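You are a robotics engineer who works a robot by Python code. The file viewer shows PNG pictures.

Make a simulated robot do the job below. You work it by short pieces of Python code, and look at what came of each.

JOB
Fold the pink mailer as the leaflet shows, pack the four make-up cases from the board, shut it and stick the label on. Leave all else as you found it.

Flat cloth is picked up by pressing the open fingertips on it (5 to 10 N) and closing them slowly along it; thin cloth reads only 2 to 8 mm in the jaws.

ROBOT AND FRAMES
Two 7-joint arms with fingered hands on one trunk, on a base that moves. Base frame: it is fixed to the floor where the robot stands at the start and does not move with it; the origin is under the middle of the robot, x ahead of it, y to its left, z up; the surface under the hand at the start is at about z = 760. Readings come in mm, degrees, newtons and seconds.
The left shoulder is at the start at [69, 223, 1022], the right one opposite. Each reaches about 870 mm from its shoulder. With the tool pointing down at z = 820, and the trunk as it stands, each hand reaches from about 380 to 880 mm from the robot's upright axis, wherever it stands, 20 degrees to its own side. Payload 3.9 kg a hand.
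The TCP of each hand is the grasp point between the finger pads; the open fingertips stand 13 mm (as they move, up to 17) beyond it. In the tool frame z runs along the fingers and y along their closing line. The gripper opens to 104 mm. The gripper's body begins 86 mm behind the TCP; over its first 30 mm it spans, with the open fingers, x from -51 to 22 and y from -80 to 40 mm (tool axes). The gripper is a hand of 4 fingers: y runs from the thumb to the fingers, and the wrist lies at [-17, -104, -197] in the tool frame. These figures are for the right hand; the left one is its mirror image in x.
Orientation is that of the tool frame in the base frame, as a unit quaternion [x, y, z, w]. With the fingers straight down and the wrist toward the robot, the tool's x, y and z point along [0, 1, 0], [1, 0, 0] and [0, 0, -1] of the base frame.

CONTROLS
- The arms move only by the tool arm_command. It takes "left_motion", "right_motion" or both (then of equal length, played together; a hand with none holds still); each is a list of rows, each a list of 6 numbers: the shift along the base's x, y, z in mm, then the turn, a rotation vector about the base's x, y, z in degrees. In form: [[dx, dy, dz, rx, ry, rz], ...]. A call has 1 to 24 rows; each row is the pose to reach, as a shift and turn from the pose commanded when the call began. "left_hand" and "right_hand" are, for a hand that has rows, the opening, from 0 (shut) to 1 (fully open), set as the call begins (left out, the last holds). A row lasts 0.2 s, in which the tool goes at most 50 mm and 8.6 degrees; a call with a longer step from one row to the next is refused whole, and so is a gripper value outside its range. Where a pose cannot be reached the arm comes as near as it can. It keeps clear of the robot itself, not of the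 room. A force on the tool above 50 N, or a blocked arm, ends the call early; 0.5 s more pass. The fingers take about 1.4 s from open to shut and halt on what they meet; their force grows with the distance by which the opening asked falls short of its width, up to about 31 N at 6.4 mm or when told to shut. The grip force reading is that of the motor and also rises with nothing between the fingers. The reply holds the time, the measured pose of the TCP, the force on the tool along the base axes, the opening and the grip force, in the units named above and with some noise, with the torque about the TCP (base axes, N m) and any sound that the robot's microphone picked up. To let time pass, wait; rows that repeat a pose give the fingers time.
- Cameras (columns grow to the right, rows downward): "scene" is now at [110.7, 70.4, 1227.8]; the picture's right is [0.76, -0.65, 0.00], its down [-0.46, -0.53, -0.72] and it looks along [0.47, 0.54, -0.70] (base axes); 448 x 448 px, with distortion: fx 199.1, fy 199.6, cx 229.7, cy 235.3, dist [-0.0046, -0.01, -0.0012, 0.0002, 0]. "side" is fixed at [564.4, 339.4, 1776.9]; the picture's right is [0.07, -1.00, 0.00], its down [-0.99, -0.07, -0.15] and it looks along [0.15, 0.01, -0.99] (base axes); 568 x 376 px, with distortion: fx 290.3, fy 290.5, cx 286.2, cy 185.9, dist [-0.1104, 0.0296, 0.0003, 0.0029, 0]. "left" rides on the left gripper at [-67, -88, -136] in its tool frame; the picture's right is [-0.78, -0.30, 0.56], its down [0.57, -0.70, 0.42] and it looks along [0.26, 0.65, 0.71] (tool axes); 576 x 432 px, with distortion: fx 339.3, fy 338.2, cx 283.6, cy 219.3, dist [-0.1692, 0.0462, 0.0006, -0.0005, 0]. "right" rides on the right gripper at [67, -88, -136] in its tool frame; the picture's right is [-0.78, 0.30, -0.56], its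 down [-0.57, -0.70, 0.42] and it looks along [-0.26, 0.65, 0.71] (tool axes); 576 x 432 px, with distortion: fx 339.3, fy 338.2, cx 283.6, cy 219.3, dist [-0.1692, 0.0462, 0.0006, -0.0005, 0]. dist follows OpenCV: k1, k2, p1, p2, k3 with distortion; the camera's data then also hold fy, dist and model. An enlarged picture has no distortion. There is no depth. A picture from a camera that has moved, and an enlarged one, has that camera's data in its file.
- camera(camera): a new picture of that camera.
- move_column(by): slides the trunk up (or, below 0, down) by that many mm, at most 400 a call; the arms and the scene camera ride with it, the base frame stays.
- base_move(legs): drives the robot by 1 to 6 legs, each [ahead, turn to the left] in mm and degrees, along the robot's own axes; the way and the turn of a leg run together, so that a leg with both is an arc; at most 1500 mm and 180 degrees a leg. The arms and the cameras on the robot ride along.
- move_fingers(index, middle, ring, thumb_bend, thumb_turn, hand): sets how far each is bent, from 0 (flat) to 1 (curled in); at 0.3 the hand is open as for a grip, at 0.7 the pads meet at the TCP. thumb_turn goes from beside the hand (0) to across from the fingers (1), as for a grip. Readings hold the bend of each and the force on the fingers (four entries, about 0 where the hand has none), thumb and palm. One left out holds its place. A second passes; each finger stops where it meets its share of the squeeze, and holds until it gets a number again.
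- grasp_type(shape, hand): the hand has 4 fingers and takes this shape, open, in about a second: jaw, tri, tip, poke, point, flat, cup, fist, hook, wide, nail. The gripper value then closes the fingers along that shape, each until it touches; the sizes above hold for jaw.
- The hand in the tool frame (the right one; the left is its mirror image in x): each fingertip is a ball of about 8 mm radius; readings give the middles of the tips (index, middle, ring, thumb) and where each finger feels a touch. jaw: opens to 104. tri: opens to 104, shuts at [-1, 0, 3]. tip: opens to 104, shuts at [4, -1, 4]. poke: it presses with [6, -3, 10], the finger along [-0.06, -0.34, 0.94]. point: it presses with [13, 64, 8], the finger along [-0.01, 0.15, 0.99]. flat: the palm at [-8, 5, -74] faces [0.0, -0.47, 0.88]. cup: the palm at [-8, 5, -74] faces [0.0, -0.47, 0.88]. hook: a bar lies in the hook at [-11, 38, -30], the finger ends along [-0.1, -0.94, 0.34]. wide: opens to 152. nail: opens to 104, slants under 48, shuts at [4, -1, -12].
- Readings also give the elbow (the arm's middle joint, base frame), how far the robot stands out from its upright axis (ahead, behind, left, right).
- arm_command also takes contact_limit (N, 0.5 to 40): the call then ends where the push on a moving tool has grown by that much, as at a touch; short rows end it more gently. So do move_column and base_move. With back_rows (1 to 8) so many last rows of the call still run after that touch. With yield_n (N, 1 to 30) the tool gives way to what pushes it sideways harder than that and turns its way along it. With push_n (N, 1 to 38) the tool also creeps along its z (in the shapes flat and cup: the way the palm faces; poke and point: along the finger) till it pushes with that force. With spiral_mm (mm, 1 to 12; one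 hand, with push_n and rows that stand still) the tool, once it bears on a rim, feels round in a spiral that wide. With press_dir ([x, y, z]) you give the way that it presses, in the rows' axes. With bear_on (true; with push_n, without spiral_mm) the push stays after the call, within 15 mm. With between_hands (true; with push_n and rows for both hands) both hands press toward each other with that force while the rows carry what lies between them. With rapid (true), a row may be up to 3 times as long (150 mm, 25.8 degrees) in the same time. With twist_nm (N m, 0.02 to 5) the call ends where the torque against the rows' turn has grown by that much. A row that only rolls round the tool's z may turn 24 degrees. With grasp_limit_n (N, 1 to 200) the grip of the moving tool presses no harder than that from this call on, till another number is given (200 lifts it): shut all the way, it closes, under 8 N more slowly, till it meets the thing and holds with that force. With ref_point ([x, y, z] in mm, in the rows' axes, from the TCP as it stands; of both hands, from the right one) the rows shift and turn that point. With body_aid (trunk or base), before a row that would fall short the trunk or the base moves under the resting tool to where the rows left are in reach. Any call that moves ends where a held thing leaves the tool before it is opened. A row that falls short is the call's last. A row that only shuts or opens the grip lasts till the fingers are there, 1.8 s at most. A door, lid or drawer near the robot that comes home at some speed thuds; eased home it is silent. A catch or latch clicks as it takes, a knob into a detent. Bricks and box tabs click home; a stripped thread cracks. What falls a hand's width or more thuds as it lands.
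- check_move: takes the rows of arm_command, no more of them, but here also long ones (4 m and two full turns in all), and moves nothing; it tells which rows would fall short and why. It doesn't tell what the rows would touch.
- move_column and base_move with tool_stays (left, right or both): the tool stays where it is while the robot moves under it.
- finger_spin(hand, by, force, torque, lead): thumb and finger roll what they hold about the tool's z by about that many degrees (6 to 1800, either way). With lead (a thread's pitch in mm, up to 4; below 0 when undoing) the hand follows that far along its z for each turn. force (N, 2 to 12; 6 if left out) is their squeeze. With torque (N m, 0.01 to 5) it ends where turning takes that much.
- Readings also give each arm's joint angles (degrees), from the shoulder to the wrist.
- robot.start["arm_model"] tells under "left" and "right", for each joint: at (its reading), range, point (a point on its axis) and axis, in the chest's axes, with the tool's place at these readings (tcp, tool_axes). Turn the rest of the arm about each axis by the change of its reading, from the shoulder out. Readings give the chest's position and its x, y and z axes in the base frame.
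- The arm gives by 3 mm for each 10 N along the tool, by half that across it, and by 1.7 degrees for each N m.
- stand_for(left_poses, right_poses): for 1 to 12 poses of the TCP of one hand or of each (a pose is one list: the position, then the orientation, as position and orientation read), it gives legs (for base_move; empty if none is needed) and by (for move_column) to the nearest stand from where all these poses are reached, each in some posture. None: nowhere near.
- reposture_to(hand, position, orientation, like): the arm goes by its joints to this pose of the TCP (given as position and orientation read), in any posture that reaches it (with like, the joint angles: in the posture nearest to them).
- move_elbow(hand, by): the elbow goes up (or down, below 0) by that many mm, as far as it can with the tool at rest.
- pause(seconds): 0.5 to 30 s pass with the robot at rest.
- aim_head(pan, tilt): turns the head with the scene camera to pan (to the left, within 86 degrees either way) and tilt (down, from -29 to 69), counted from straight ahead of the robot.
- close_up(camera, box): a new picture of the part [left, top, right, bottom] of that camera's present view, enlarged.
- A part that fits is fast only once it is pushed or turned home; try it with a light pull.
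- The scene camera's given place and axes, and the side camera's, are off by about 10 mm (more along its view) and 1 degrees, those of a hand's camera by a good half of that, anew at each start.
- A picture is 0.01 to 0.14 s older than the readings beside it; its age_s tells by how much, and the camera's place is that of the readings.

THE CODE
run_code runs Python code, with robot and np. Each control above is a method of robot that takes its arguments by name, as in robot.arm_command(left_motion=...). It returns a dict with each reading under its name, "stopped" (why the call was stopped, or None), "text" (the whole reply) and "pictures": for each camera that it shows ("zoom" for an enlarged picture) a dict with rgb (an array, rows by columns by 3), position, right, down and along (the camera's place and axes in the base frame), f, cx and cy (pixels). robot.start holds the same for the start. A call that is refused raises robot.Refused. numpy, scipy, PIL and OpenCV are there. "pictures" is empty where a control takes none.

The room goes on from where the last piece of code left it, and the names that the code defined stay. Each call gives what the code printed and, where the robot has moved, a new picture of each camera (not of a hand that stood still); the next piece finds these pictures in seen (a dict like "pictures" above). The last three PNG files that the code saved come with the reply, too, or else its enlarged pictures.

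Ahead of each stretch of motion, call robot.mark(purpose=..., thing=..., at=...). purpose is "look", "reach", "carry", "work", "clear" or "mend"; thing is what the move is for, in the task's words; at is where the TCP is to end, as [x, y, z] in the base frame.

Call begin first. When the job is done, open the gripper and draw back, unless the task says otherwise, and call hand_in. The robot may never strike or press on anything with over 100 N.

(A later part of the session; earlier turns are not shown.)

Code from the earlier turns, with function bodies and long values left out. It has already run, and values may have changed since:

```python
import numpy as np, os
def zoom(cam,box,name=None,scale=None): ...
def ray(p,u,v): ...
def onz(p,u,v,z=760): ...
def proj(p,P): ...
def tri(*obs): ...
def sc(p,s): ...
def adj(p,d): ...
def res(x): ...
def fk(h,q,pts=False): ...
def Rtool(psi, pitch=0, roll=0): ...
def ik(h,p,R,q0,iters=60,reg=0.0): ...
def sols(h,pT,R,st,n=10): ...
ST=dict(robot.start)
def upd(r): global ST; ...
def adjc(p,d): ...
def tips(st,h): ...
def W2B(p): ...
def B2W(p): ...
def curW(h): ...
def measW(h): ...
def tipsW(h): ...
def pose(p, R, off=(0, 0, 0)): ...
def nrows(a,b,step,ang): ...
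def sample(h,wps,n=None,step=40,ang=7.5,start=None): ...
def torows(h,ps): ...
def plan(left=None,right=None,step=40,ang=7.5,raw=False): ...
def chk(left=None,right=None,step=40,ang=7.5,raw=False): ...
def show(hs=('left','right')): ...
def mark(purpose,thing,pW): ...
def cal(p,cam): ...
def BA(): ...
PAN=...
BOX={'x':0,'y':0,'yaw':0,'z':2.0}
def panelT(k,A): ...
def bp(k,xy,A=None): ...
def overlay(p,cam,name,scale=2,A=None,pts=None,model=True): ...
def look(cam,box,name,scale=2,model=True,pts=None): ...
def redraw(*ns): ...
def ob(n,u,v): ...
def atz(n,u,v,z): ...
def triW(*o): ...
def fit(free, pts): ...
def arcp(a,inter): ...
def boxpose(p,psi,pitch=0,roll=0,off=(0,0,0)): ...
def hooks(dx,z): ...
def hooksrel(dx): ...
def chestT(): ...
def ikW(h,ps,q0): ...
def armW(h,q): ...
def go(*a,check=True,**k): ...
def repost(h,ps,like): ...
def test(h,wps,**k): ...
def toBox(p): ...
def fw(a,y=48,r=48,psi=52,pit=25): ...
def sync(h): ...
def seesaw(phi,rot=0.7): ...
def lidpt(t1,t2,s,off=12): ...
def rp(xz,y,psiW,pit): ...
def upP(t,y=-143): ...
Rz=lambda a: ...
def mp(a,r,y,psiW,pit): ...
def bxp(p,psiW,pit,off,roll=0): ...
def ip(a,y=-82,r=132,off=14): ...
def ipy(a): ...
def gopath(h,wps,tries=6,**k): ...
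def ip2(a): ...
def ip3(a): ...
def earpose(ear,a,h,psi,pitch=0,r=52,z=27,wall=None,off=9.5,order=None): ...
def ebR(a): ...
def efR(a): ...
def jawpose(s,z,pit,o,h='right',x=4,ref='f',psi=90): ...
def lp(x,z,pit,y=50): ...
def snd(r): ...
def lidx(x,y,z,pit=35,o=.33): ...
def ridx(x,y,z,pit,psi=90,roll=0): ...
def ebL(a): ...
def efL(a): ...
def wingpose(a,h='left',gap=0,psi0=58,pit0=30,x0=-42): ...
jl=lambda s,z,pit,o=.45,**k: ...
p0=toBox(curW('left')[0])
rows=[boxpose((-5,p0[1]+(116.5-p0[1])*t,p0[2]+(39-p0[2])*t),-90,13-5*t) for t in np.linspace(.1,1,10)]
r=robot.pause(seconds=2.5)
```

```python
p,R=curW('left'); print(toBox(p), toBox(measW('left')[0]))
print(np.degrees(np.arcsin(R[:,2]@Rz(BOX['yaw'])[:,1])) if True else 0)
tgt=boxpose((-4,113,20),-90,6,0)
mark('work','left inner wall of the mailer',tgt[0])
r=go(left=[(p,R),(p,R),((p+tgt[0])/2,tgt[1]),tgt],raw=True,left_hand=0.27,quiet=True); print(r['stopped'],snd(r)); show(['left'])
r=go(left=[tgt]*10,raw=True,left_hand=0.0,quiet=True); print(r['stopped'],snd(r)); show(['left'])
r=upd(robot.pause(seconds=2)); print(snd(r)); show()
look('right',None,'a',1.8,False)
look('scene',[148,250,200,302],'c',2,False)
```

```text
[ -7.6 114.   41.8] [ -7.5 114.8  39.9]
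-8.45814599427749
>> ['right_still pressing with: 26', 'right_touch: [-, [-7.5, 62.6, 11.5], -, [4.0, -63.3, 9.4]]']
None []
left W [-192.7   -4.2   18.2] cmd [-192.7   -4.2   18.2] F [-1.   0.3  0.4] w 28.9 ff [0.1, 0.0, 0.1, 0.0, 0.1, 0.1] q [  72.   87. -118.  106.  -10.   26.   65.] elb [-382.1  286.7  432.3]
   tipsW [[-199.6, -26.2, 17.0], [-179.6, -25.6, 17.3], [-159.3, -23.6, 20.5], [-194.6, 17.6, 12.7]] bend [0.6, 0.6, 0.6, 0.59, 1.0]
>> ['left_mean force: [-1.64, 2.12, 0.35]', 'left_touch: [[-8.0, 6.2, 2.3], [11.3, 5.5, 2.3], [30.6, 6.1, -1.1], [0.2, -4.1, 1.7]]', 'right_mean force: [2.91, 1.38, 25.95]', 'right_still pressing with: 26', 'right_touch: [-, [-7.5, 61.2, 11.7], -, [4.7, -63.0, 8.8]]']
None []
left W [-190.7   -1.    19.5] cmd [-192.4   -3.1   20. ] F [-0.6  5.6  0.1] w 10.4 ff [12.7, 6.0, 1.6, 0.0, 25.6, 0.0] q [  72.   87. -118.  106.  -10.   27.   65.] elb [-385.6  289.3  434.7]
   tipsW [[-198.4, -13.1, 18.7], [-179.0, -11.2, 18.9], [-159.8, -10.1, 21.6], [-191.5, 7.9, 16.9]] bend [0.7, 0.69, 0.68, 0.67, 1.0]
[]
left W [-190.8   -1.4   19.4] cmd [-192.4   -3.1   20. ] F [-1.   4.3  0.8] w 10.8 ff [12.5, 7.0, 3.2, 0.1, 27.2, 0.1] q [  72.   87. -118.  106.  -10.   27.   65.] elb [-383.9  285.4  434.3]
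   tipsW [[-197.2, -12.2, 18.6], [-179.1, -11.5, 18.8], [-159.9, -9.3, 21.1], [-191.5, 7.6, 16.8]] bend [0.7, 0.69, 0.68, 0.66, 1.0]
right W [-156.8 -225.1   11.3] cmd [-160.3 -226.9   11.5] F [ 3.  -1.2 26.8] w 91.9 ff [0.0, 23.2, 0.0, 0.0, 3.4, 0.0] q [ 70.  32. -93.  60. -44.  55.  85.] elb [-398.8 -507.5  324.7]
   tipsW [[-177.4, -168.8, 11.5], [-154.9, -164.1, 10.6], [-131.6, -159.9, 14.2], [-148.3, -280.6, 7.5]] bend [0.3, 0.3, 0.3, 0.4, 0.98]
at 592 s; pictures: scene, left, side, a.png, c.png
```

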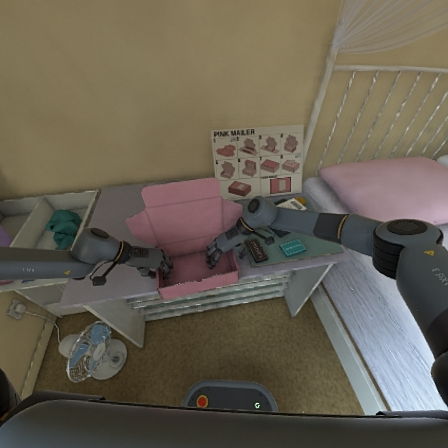

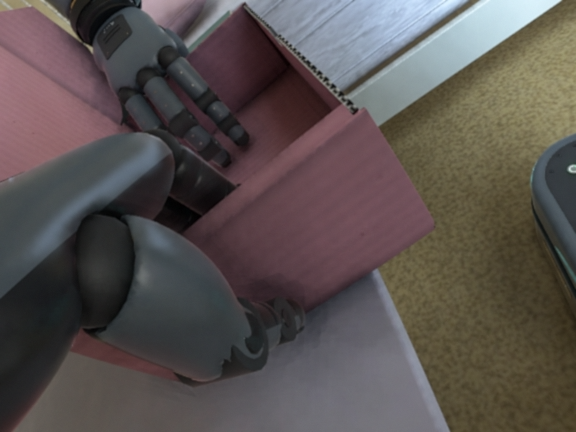

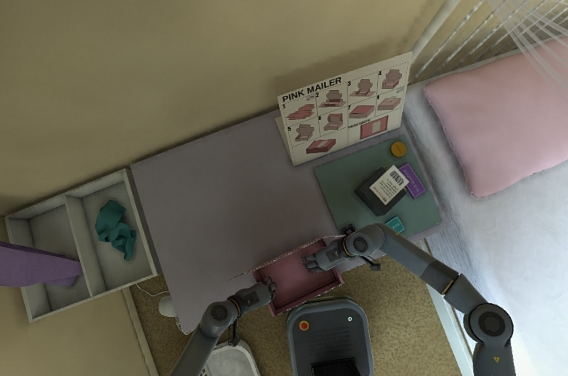

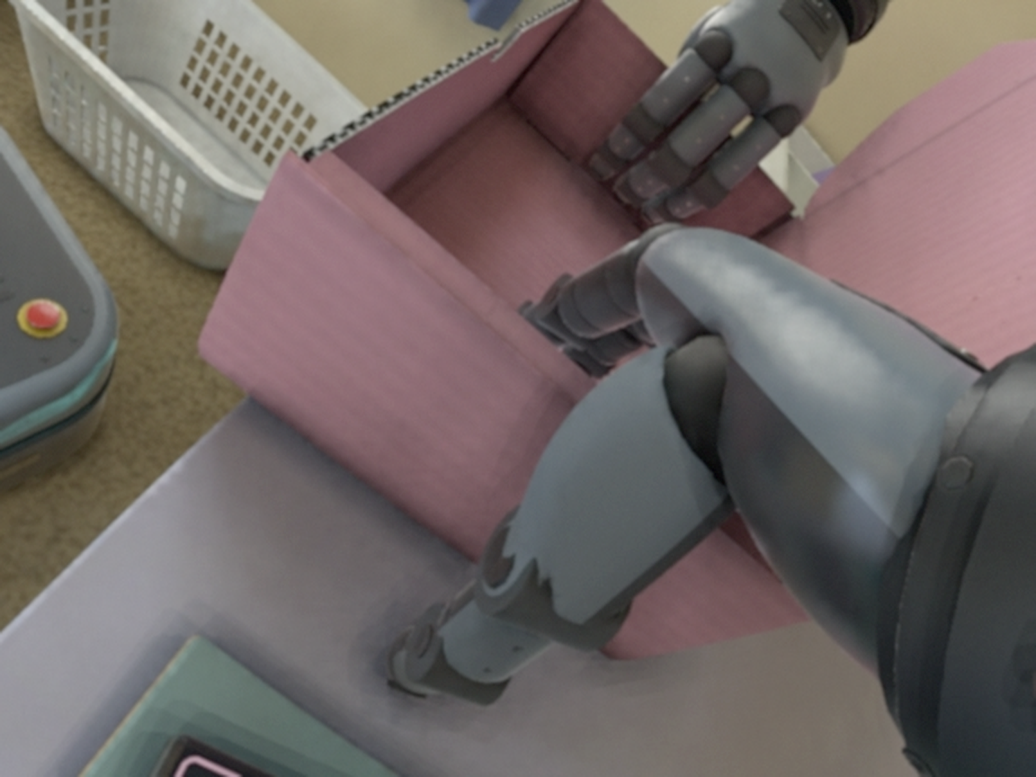

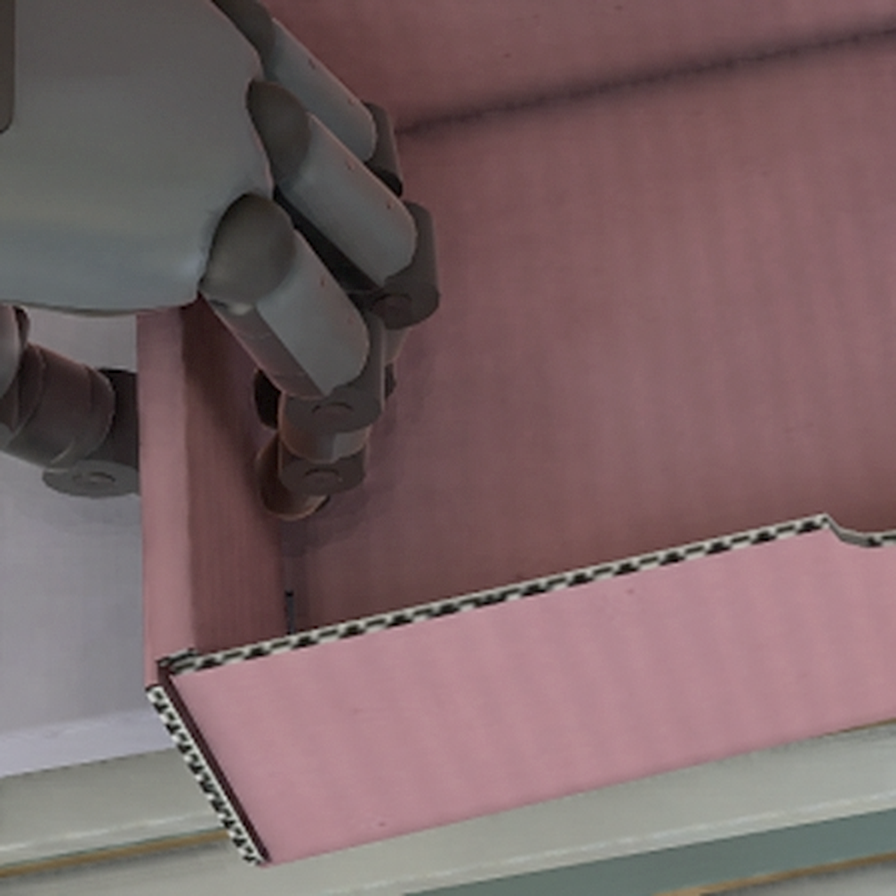

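```python
p,R=curW('left')
mark('work','left inner wall tabs into their slots',p-[0,0,6])
r=go(left=[(p,R)]*8,raw=True,push_n=22,press_dir=[0,0,-1],quiet=True); print(r['stopped'],snd(r)); show()
look('scene',[148,250,200,302],'c',2,False)
```

```text
>> ['left_mean force: [-5.89, 5.98, 18.55]', 'left_touch: [[-7.9, 4.9, 1.7], [10.7, 5.7, 1.2], [29.9, 5.8, -0.8], [0.4, -4.3, 0.6]]', 'right_mean force: [6.05, 0.77, 25.07]', 'right_still pressing with: 26', 'right_touch: [-, [-7.3, 62.8, 11.9], -, [4.7, -62.8, 9.1]]']
None []
left W [-191.3    0.8   17.3] cmd [-191.3    0.8   17.3] F [-3.5  9.9 22.3] w 11.1 ff [14.2, 7.4, 2.7, 0.0, 34.6, 0.0] q [  71.   87. -118.  106.   -9.   27.   64.] elb [-382.3  285.7  431.5]
   tipsW [[-197.7, -10.0, 16.5], [-179.6, -9.3, 16.8], [-160.3, -9.2, 19.4], [-192.1, 9.8, 14.6]] bend [0.7, 0.69, 0.68, 0.66, 1.0]
right W [-157.3 -225.1   10.9] cmd [-160.3 -226.9   11.5] F [ 6.8 -1.1 26.3] w 91.4 ff [0.0, 21.9, 0.0, 0.0, 3.9, 0.1] q [ 70.  32. -93.  60. -44.  54.  86.] elb [-392.7 -509.4  325. ]
   tipsW [[-177.7, -168.7, 10.7], [-155.2, -164.1, 10.1], [-131.9, -160.0, 13.8], [-149.0, -280.6, 7.3]] bend [0.3, 0.3, 0.3, 0.4, 0.98]
at 597 s; pictures: scene, side, c.png
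```

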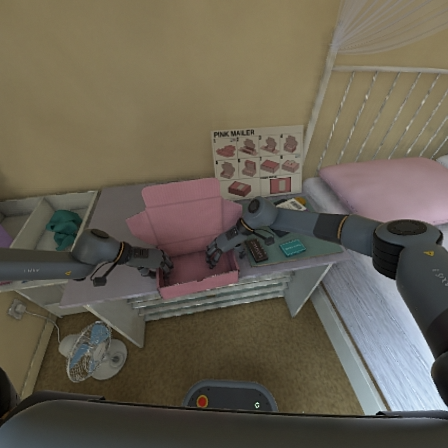

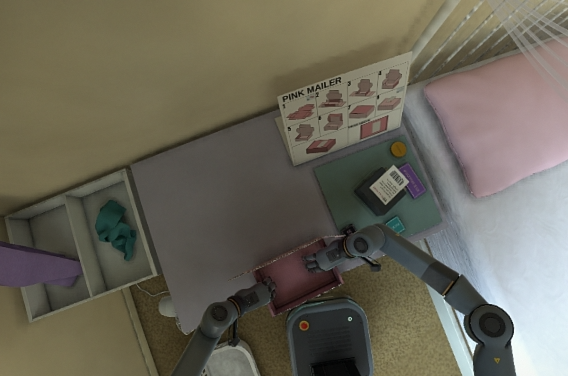

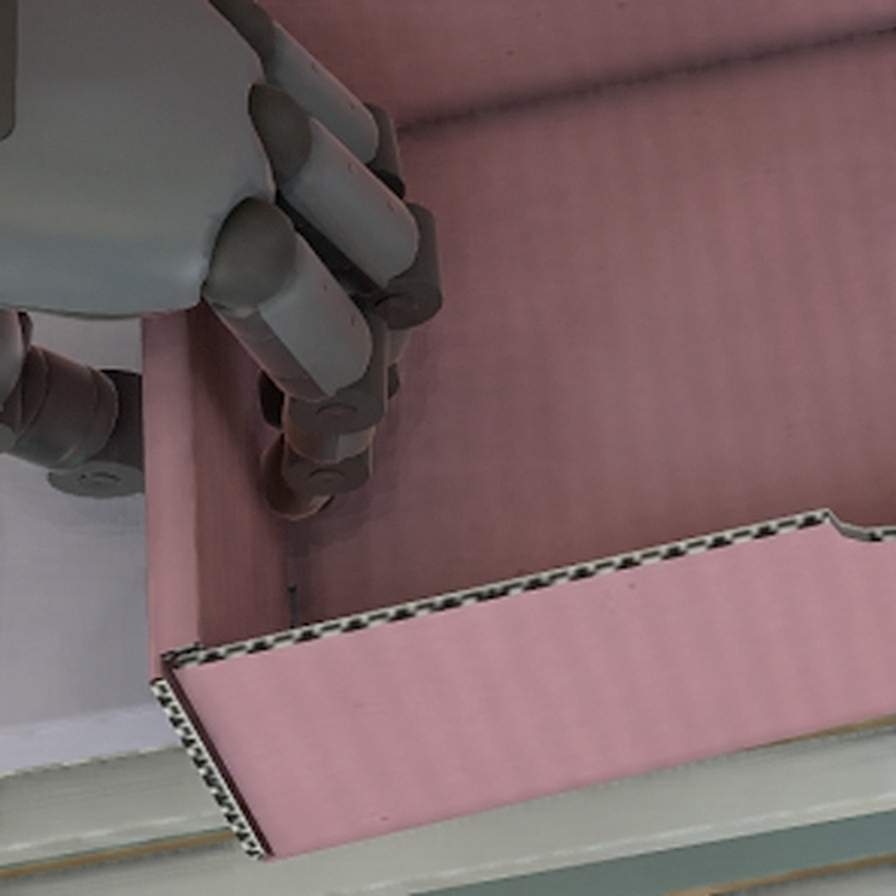

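```python
print({k:np.round(v,0).tolist() if not isinstance(v,dict) else v for k,v in PAN.items() if k in('lfL','tuck','lid')} if not isinstance(PAN['lfL'],tuple) else (PAN['lfL'],PAN['tuck'],PAN['lid']))
sync('left')
look('side',[200,225,360,345],'a',2,True)
look('scene',[90,160,270,340],'b',2.3,True)
print(toBox(measW('right')[0]),toBox(measW('left')[0]))
```

```text
(('lid', ((0, 113), (1, 0)), [(156, 113), (172, 140), (195, 160), (228, 176), (278, 176), (303, 113)]), ('lid', ((308, 0), (0, -1)), [(308, -110), (360, -110), (372, -96), (372, 96), (360, 110), (308, 110)]), ('back', ((154, 0), (0, -1)), [(154, -113), (308, -113), (308, 113), (154, 113)]))
[  11.6 -111.3   10.9] [ -2.6 116.8  17.3]
at 600 s; pictures: a.png, b.png
```

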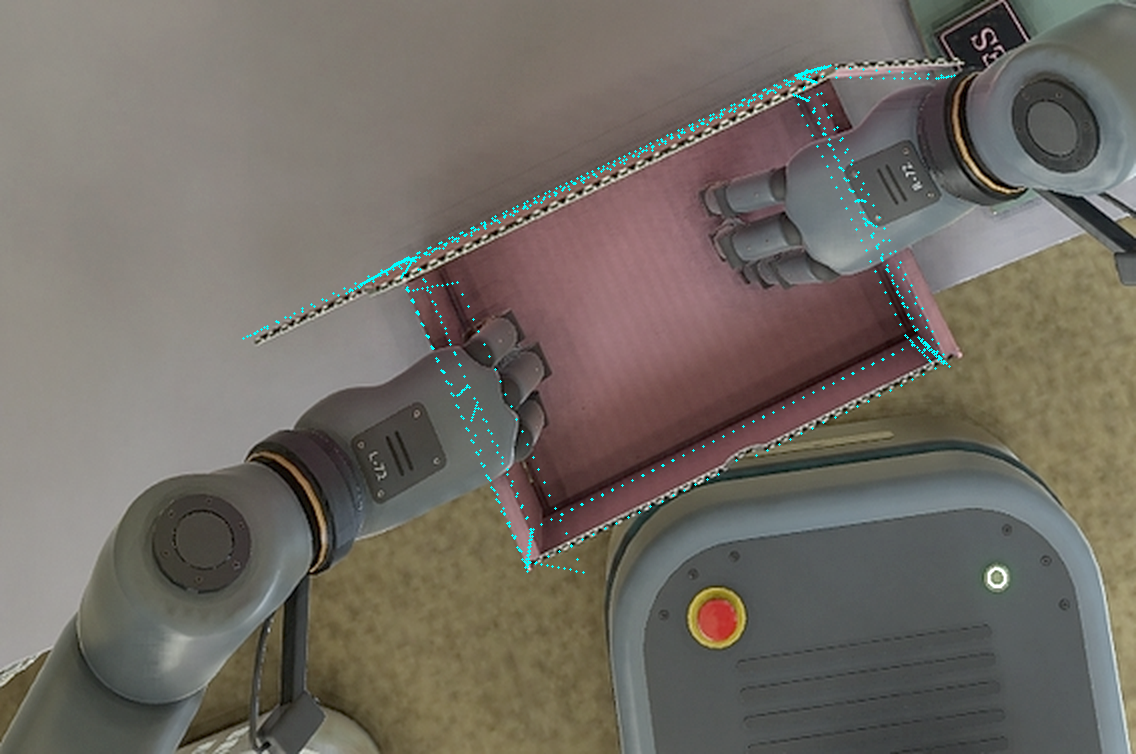

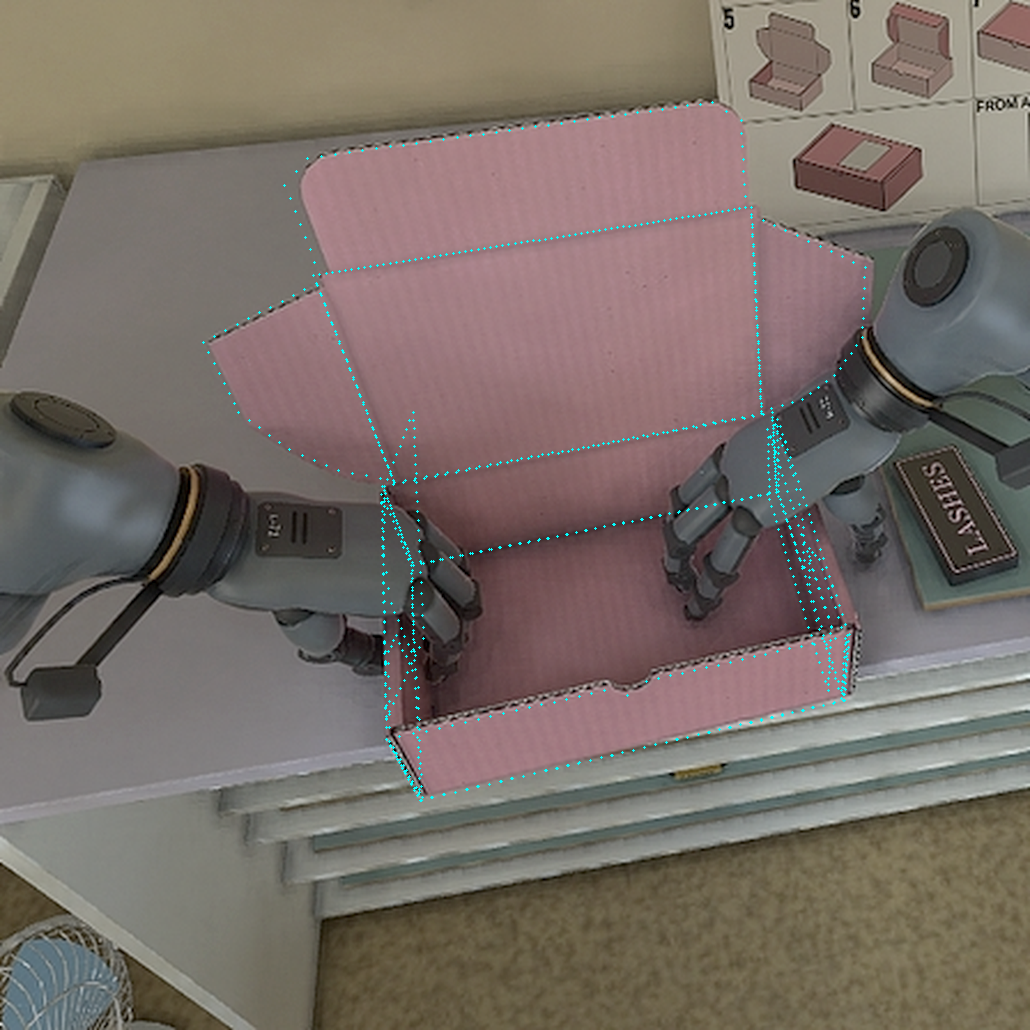

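```python
BOX.update(y=-117.0,spL=90,inL=90,sideL=90)
p,R=curW('right')
tg=boxpose((10,-121,28),90,0,0)
mark('reach','right wall of the mailer',tg[0])
r=go(right=[(p+[0,0,18],R),(p+[0,-4,32],R),(p+[0,-4,32],R)],raw=True,quiet=True); print(r['stopped']); sync('right'); show(['right'])
r=go(right=[tg]*8,raw=True,right_hand=0.0,quiet=True); print(r['stopped'],snd(r)); show()
```

```text
FELL SHORT right [ 1.4  1.1 15.1]
>> ['left_touch: [[-8.6, 6.1, 1.9], [11.1, 6.4, 0.9], [29.2, 5.3, -0.9], [-0.6, -2.4, 0.8]]']
None
right W [-162.  -231.4   28.4] cmd [-162.  -231.4   28.4] F [-0.1 -0.4 -0.4] w 103.9 ff [0.0, 0.1, 0.0, 0.0, 0.0, 0.1] q [ 73.  34. -94.  64. -45.  56.  89.] elb [-394.9 -513.5  343.1]
   tipsW [[-183.0, -175.3, 26.1], [-160.7, -172.2, 24.7], [-137.4, -165.9, 28.1], [-152.3, -290.4, 26.5]] bend [0.3, 0.3, 0.3, 0.3, 0.97]
>> ['left_mean force: [-6.7, 4.83, 21.63]', 'left_touch: [[-7.9, 5.8, 1.8], [11.9, 6.5, 0.7], [30.2, 6.1, -0.2], [0.2, -3.3, 0.7]]', 'right_mean force: [0.26, -0.05, 0.08]']
None []
left W [-190.5   -2.1   17.9] cmd [-190.6   -1.7    7.7] F [-4.2  7.1 22.3] w 11.2 ff [14.8, 7.8, 3.0, 0.0, 33.4, 0.0] q [  71.   87. -118.  106.   -9.   27.   64.] elb [-382.3  285.7  431.5]
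   tipsW [[-197.5, -14.3, 17.2], [-178.8, -12.3, 17.4], [-159.5, -12.3, 20.0], [-191.4, 4.7, 15.2]] bend [0.7, 0.69, 0.68, 0.66, 1.0]
right W [-157.7 -238.    27. ] cmd [-158.1 -236.7   28. ] F [-0.3  0.  -0.7] w 49.5 ff [0.0, 0.0, 0.1, 0.0, 0.0, 0.1] q [ 73.  35. -94.  64. -45.  53.  92.] elb [-395.2 -519.   346.5]
   tipsW [[-174.5, -185.7, 22.0], [-148.1, -220.2, 22.8], [-128.5, -216.4, 27.0], [-155.0, -267.1, 23.7]] bend [0.33, 0.63, 0.62, 0.52, 1.0]
at 605 s; pictures: scene, right, side
```

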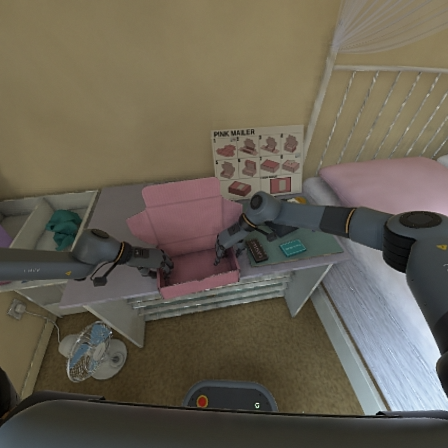

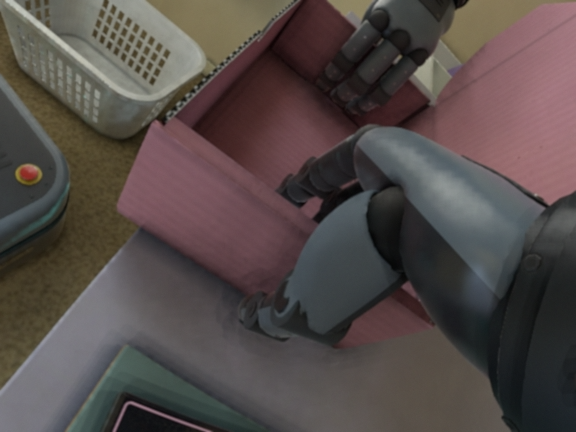

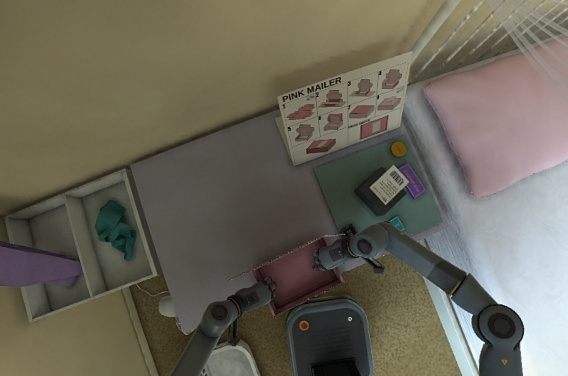

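```python
r=upd(robot.pause(seconds=1.5)); print(r['text'])
look('scene',[195,215,265,285],'b',2,False)
```

```text
time_s: 607.2
left_position: [352.6, 387.7, 777.9]
left_orientation: [0.969, 0.243, 0.016, 0.051]
left_contact_force: [-5.7, 6.4, 20.1]
left_mean force: [-6.44, 5.84, 20.86]
left_ft_torque: [0.02, -0.06, -0.05]
left_gripper_width: 11.7
left_finger_force: 30.8
left_shape: jaw
left_bend: [0.7, 0.69, 0.68, 0.66, 1.0]
left_finger forces: [14.3, 7.5, 3.0, 0.0, 33.5, 0.0]
left_fingertips: [[-8.0, 11.4, 1.9], [10.8, 11.0, 1.7], [29.6, 12.2, -0.1], [-0.3, -7.1, 1.9]]
left_touch: [[-8.3, 5.9, 3.4], [10.2, 6.4, 0.4], [29.8, 5.5, -0.3], [-0.2, -2.4, 0.7]]
left_joint angles: [70.7, 87.1, -117.6, 105.5, -9.3, 26.7, 63.7]
left_elbow: [62.2, 575.2, 1189.2]
right_position: [479.2, 179.9, 789.9]
right_orientation: [-0.246, 0.969, -0.001, 0.002]
right_contact_force: [3.0, -9.4, 6.5]
right_mean force: [1.85, -5.88, 2.78]
right_ft_torque: [0.11, 0.0, 0.18]
right_gripper_width: 0.5
right_finger_force: 31.0
right_shape: jaw
right_bend: [0.63, 0.65, 0.66, 0.7, 1.0]
right_finger forces: [0.0, 20.9, 0.0, 0.0, 31.5, 0.0]
right_fingertips: [[8.2, 18.2, 2.4], [-10.3, 11.6, 6.7], [-30.8, 13.6, -0.9], [0.3, -9.2, 3.2]]
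right_touch: [-, [-11.4, 6.4, 6.7], -, [0.2, -3.1, 3.6]]
right_joint angles: [72.9, 36.0, -93.8, 64.2, -45.4, 53.6, 91.9]
right_elbow: [363.7, -168.2, 1104.4]
trunk travel left (down, up): [-605.0, 335.0]
robot x, y, heading: [-44.4, 59.5, 11.1]
stands out: [652.0, 235.0, 557.0, 386.0]
chest position: [-47.4, 58.2, 1152.2]
chest axes: [[0.9818, 0.1897, 0.0031], [-0.1897, 0.9818, 0.0016], [-0.0027, -0.0021, 1.0]]
head pan, tilt: [3.0, 48.1]
heard: click, click
at 607 s; pictures: scene, right, side, b.png
```

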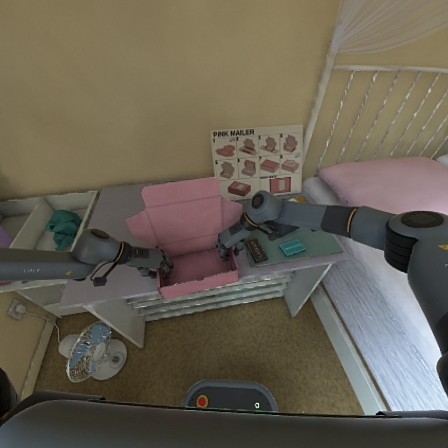

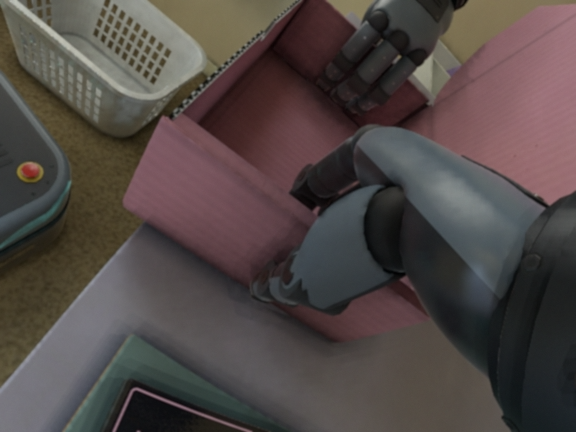

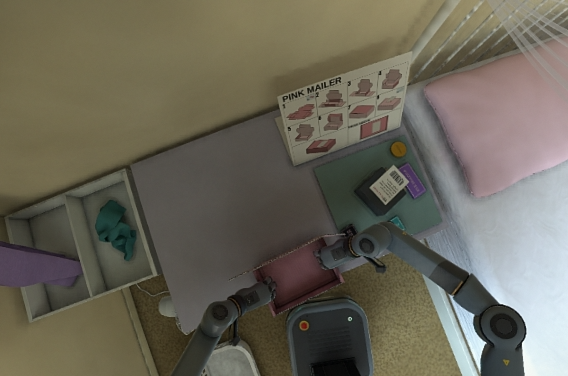

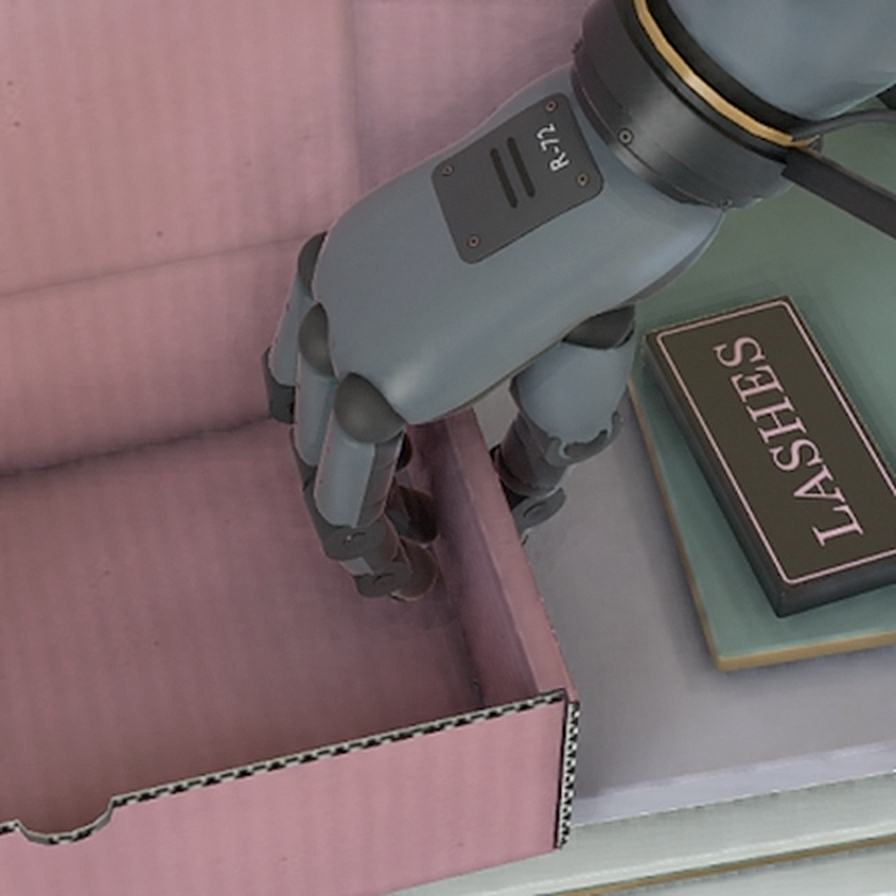

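```python
pl,Rl=measW('left'); pr,Rr=measW('right')
Rl=curW('left')[1]; Rr=curW('right')[1]
pl=pl+[0,0,2.0]; pr=pr+[0,1,0]
c0=np.array([BOX['x'],BOX['y'],0]); c1=np.array([-122.,-112.,0]); dy=-5.0
def mv(p,R,t):
    Q=Rz(dy*t); return (c0+(c1-c0)*t+Q@(p-c0),Q@R)
ts=[0,0,0.1,0.3,0.5,0.7,0.9,1,1]
L=[mv(pl,Rl,t) for t in ts]; Rr_=[mv(pr,Rr,t) for t in ts]
mark('carry','pink mailer, fully onto the desk',L[-1][0])
r=go(left=L,right=Rr_,raw=True,quiet=True); print(r['stopped'],snd(r)); show()
BOX.update(x=c1[0],y=c1[1],yaw=0.0)
look('side',[200,210,360,330],'a',2,True)
look('scene',[90,150,270,330],'b',2.3,True)
```

```text
>> ['left_touch: [[-8.0, 7.1, 2.0], [10.7, 6.1, 1.8], [30.4, 5.8, -1.6], [1.0, -3.3, 0.6]]', 'right_touch: [-, [-11.8, 7.4, 7.9], [-30.4, 6.8, -0.6], [0.0, -3.0, 3.8]]']
None []
left W [-123.4    3.    20.5] cmd [-123.7    3.    19.9] F [1.6 3.2 0.9] w 11.0 ff [13.7, 6.8, 2.9, 0.1, 25.8, 0.0] q [  73.   78. -117.   88.   -8.   39.   65.] elb [-346.2  258.3  417.7]
   tipsW [[-131.3, -8.5, 19.8], [-113.2, -8.3, 20.3], [-93.7, -9.0, 21.8], [-123.7, 9.9, 17.9]] bend [0.7, 0.68, 0.67, 0.67, 1.0]
right W [-109.  -241.4   29.6] cmd [-110.2 -238.9   29.9] F [-2.6 -3.   4.6] w 0.1 ff [0.1, 26.4, 1.9, 0.0, 31.2, 0.1] q [ 73.  29. -93.  50. -42.  56.  91.] elb [-383.9 -489.6  333. ]
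   tipsW [[-117.4, -222.0, 26.8], [-98.0, -230.5, 20.9], [-77.9, -228.8, 30.9], [-108.4, -249.4, 25.4]] bend [0.63, 0.64, 0.67, 0.7, 1.0]
at 609 s; pictures: scene, right, left, side, a.png, b.png
```

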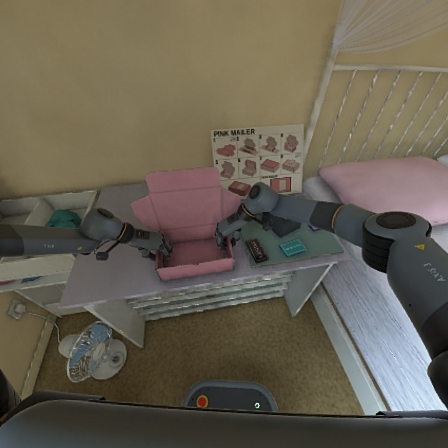

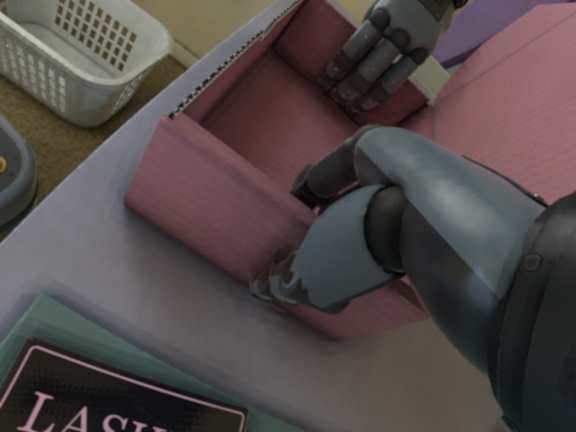

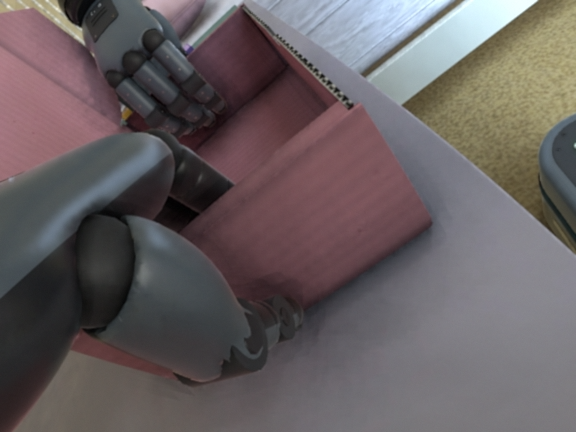

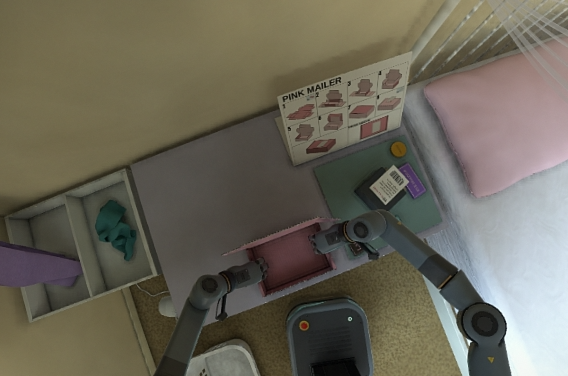

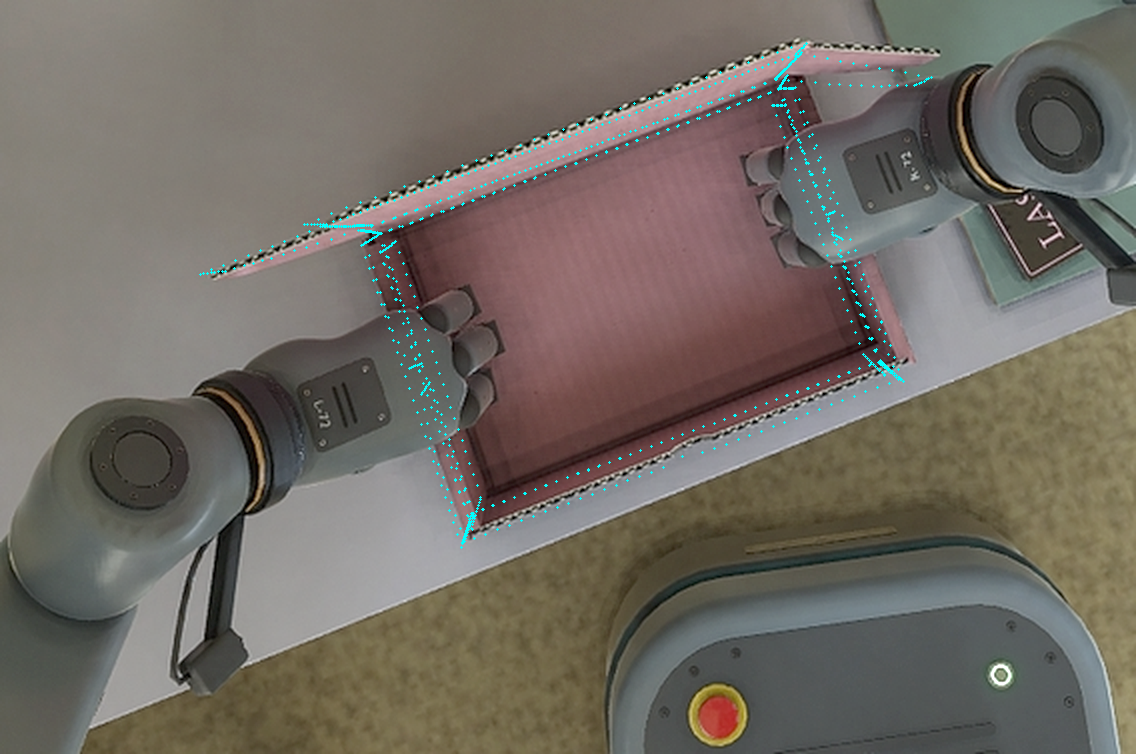

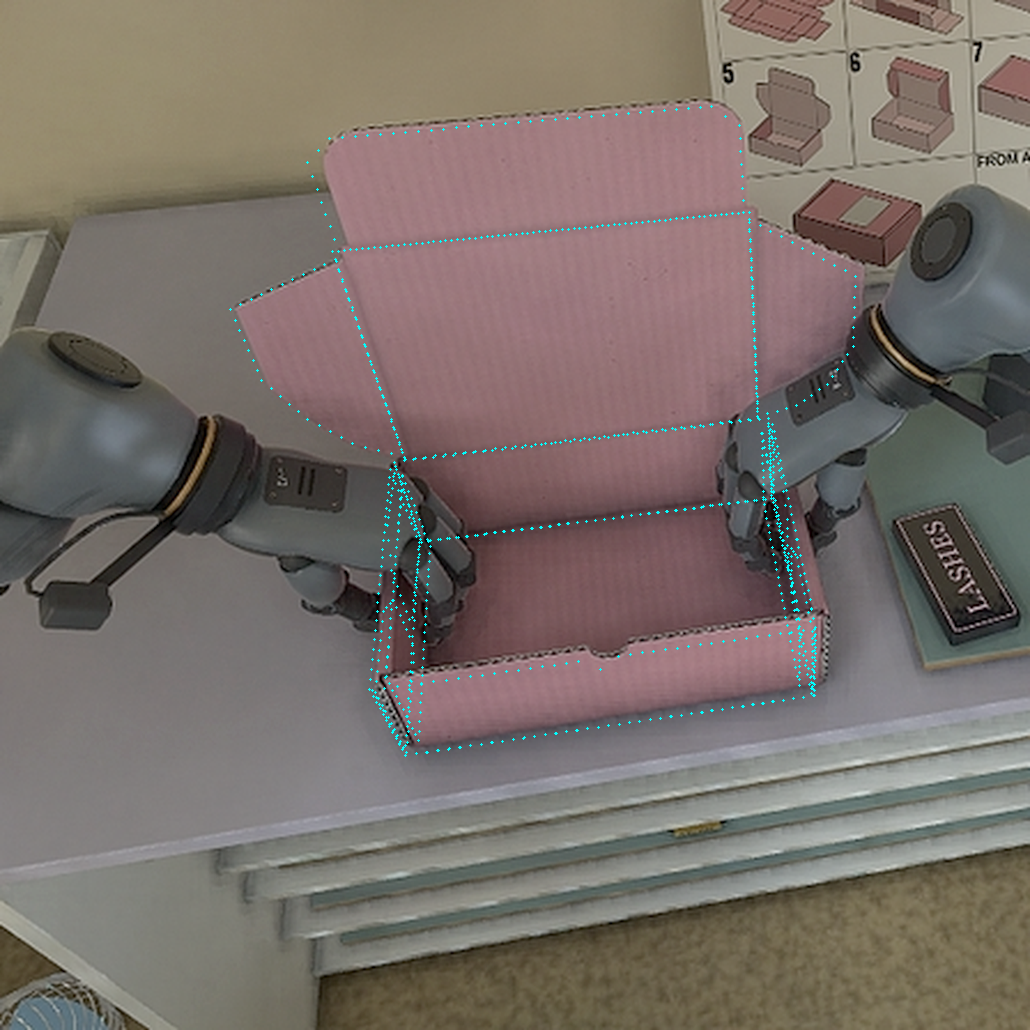

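```python
p,R=curW('left')
mark('clear','left wall of the mailer',p+[0,0,30])
r=go(left=[(p,R)]*3+[(p+[0,0,8],R),(p+[0,0,22],R),(p+[0,0,32],R)],raw=True,left_hand=0.55,quiet=True); print(r['stopped'],snd(r)); show()
look('right',[190,0,450,195],'a',1.6,False)
look('scene',[148,235,200,287],'c',2,False)
look('left',[100,0,400,225],'b',1.6,False)
```

```text
>> ['left_touch: [[-19.9, 40.6, -16.3], -, -, -]', 'right_touch: [[9.7, 11.8, 1.6], [-9.4, 6.8, 7.2], -, [1.2, -0.1, 2.8]]']
None []
left W [-123.8    2.1   51.9] cmd [-123.7    3.    51.9] F [ 1.2 -0.6 -2. ] w 58.2 ff [1.8, 0.0, 0.0, 0.0, 0.0, 0.0] q [  77.   81. -118.   91.  -11.   40.   69.] elb [-355.3  263.   433.6]
   tipsW [[-134.0, -34.3, 52.4], [-113.0, -34.2, 50.8], [-89.9, -33.6, 55.5], [-124.0, 39.1, 45.1]] bend [0.48, 0.48, 0.49, 0.47, 1.0]
right W [-107.3 -239.6   28.3] cmd [-110.2 -238.9   29.9] F [-1.3  0.7  3.8] w 1.1 ff [0.3, 29.0, 0.0, 0.0, 29.3, 0.0] q [ 73.  29. -93.  50. -42.  56.  91.] elb [-383.9 -489.6  333. ]
   tipsW [[-116.3, -220.8, 26.4], [-96.3, -227.8, 20.8], [-77.6, -230.6, 29.3], [-109.8, -245.4, 24.5]] bend [0.63, 0.65, 0.7, 0.7, 1.0]
at 613 s; pictures: scene, left, side, a.png, c.png, b.png
```

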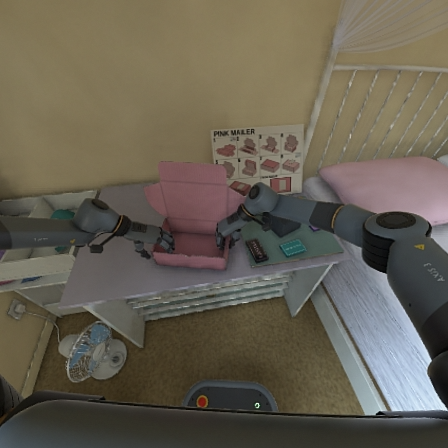

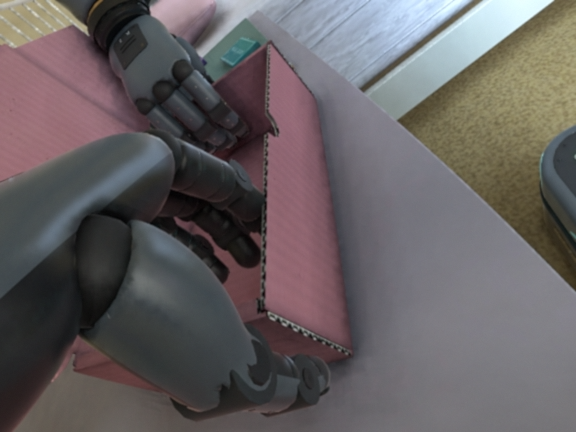

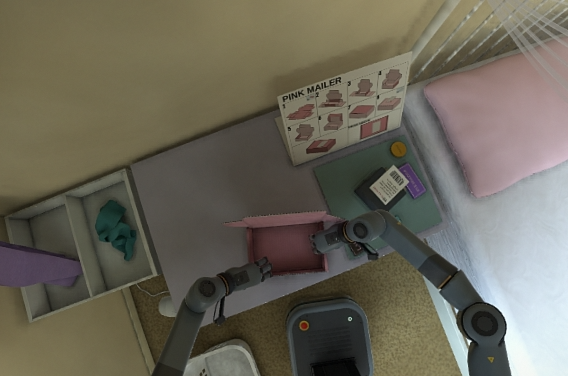

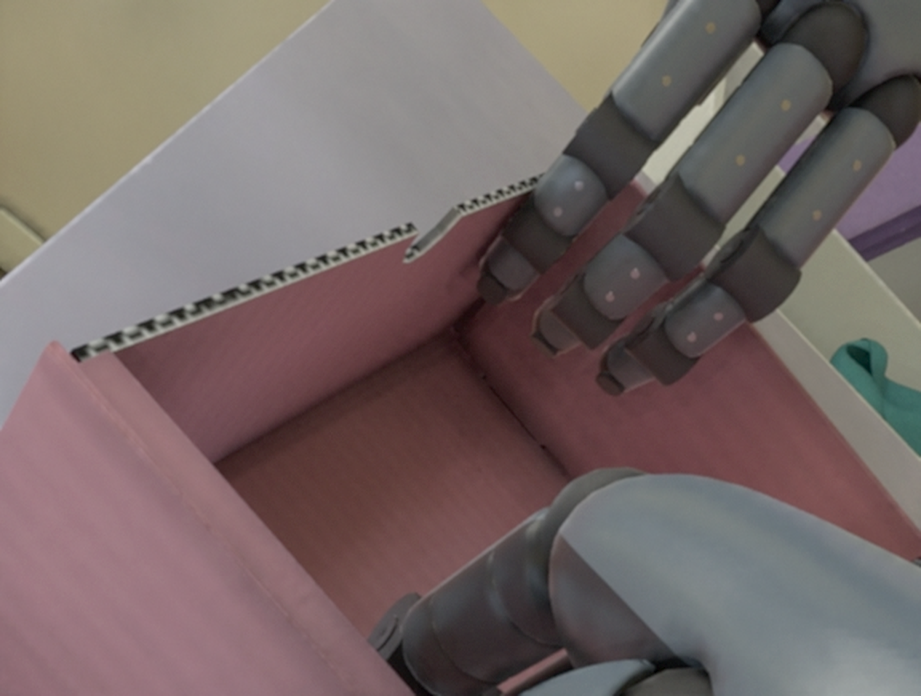

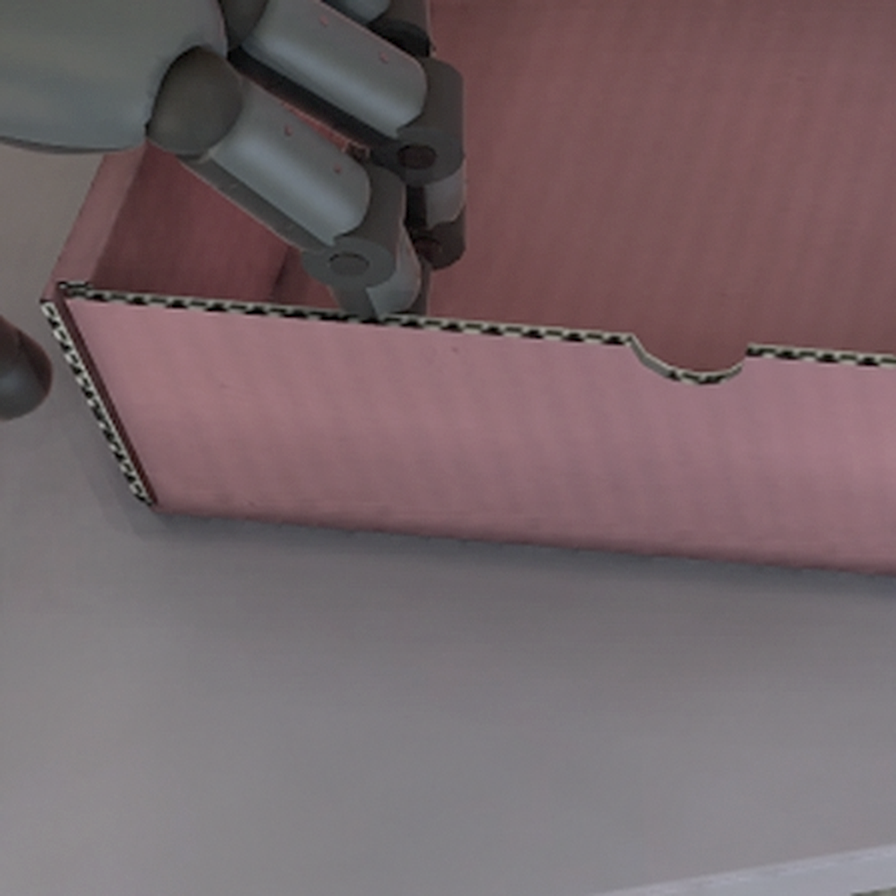

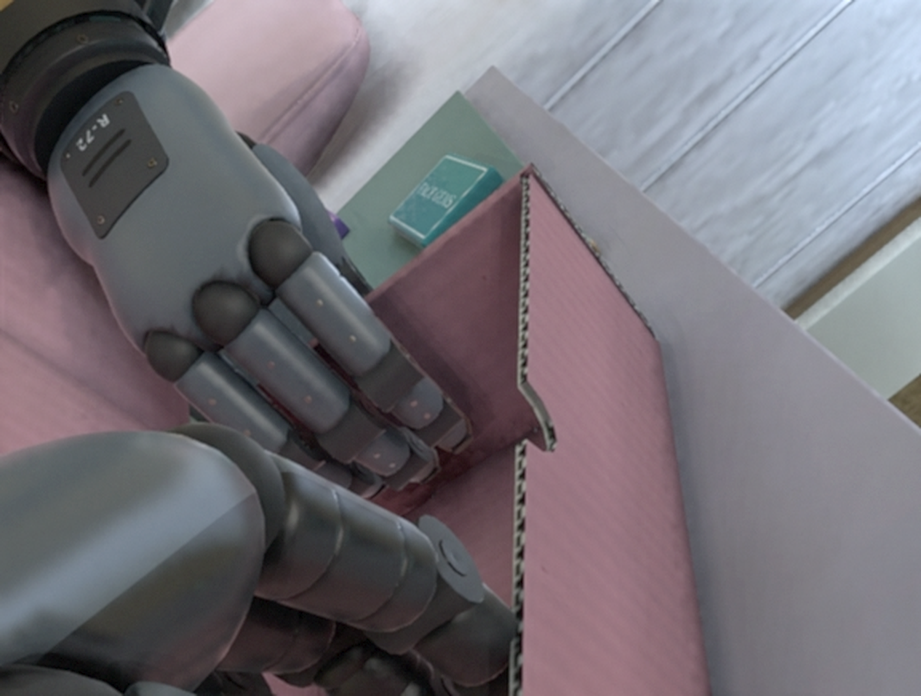

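```python
BOX.update(x=-85,y=-122,yaw=-19)
look('side',[200,190,360,310],'a',2,True)
look('scene',[110,140,270,300],'b',2.3,True)
```

```text
at 613 s; pictures: a.png, b.png
```

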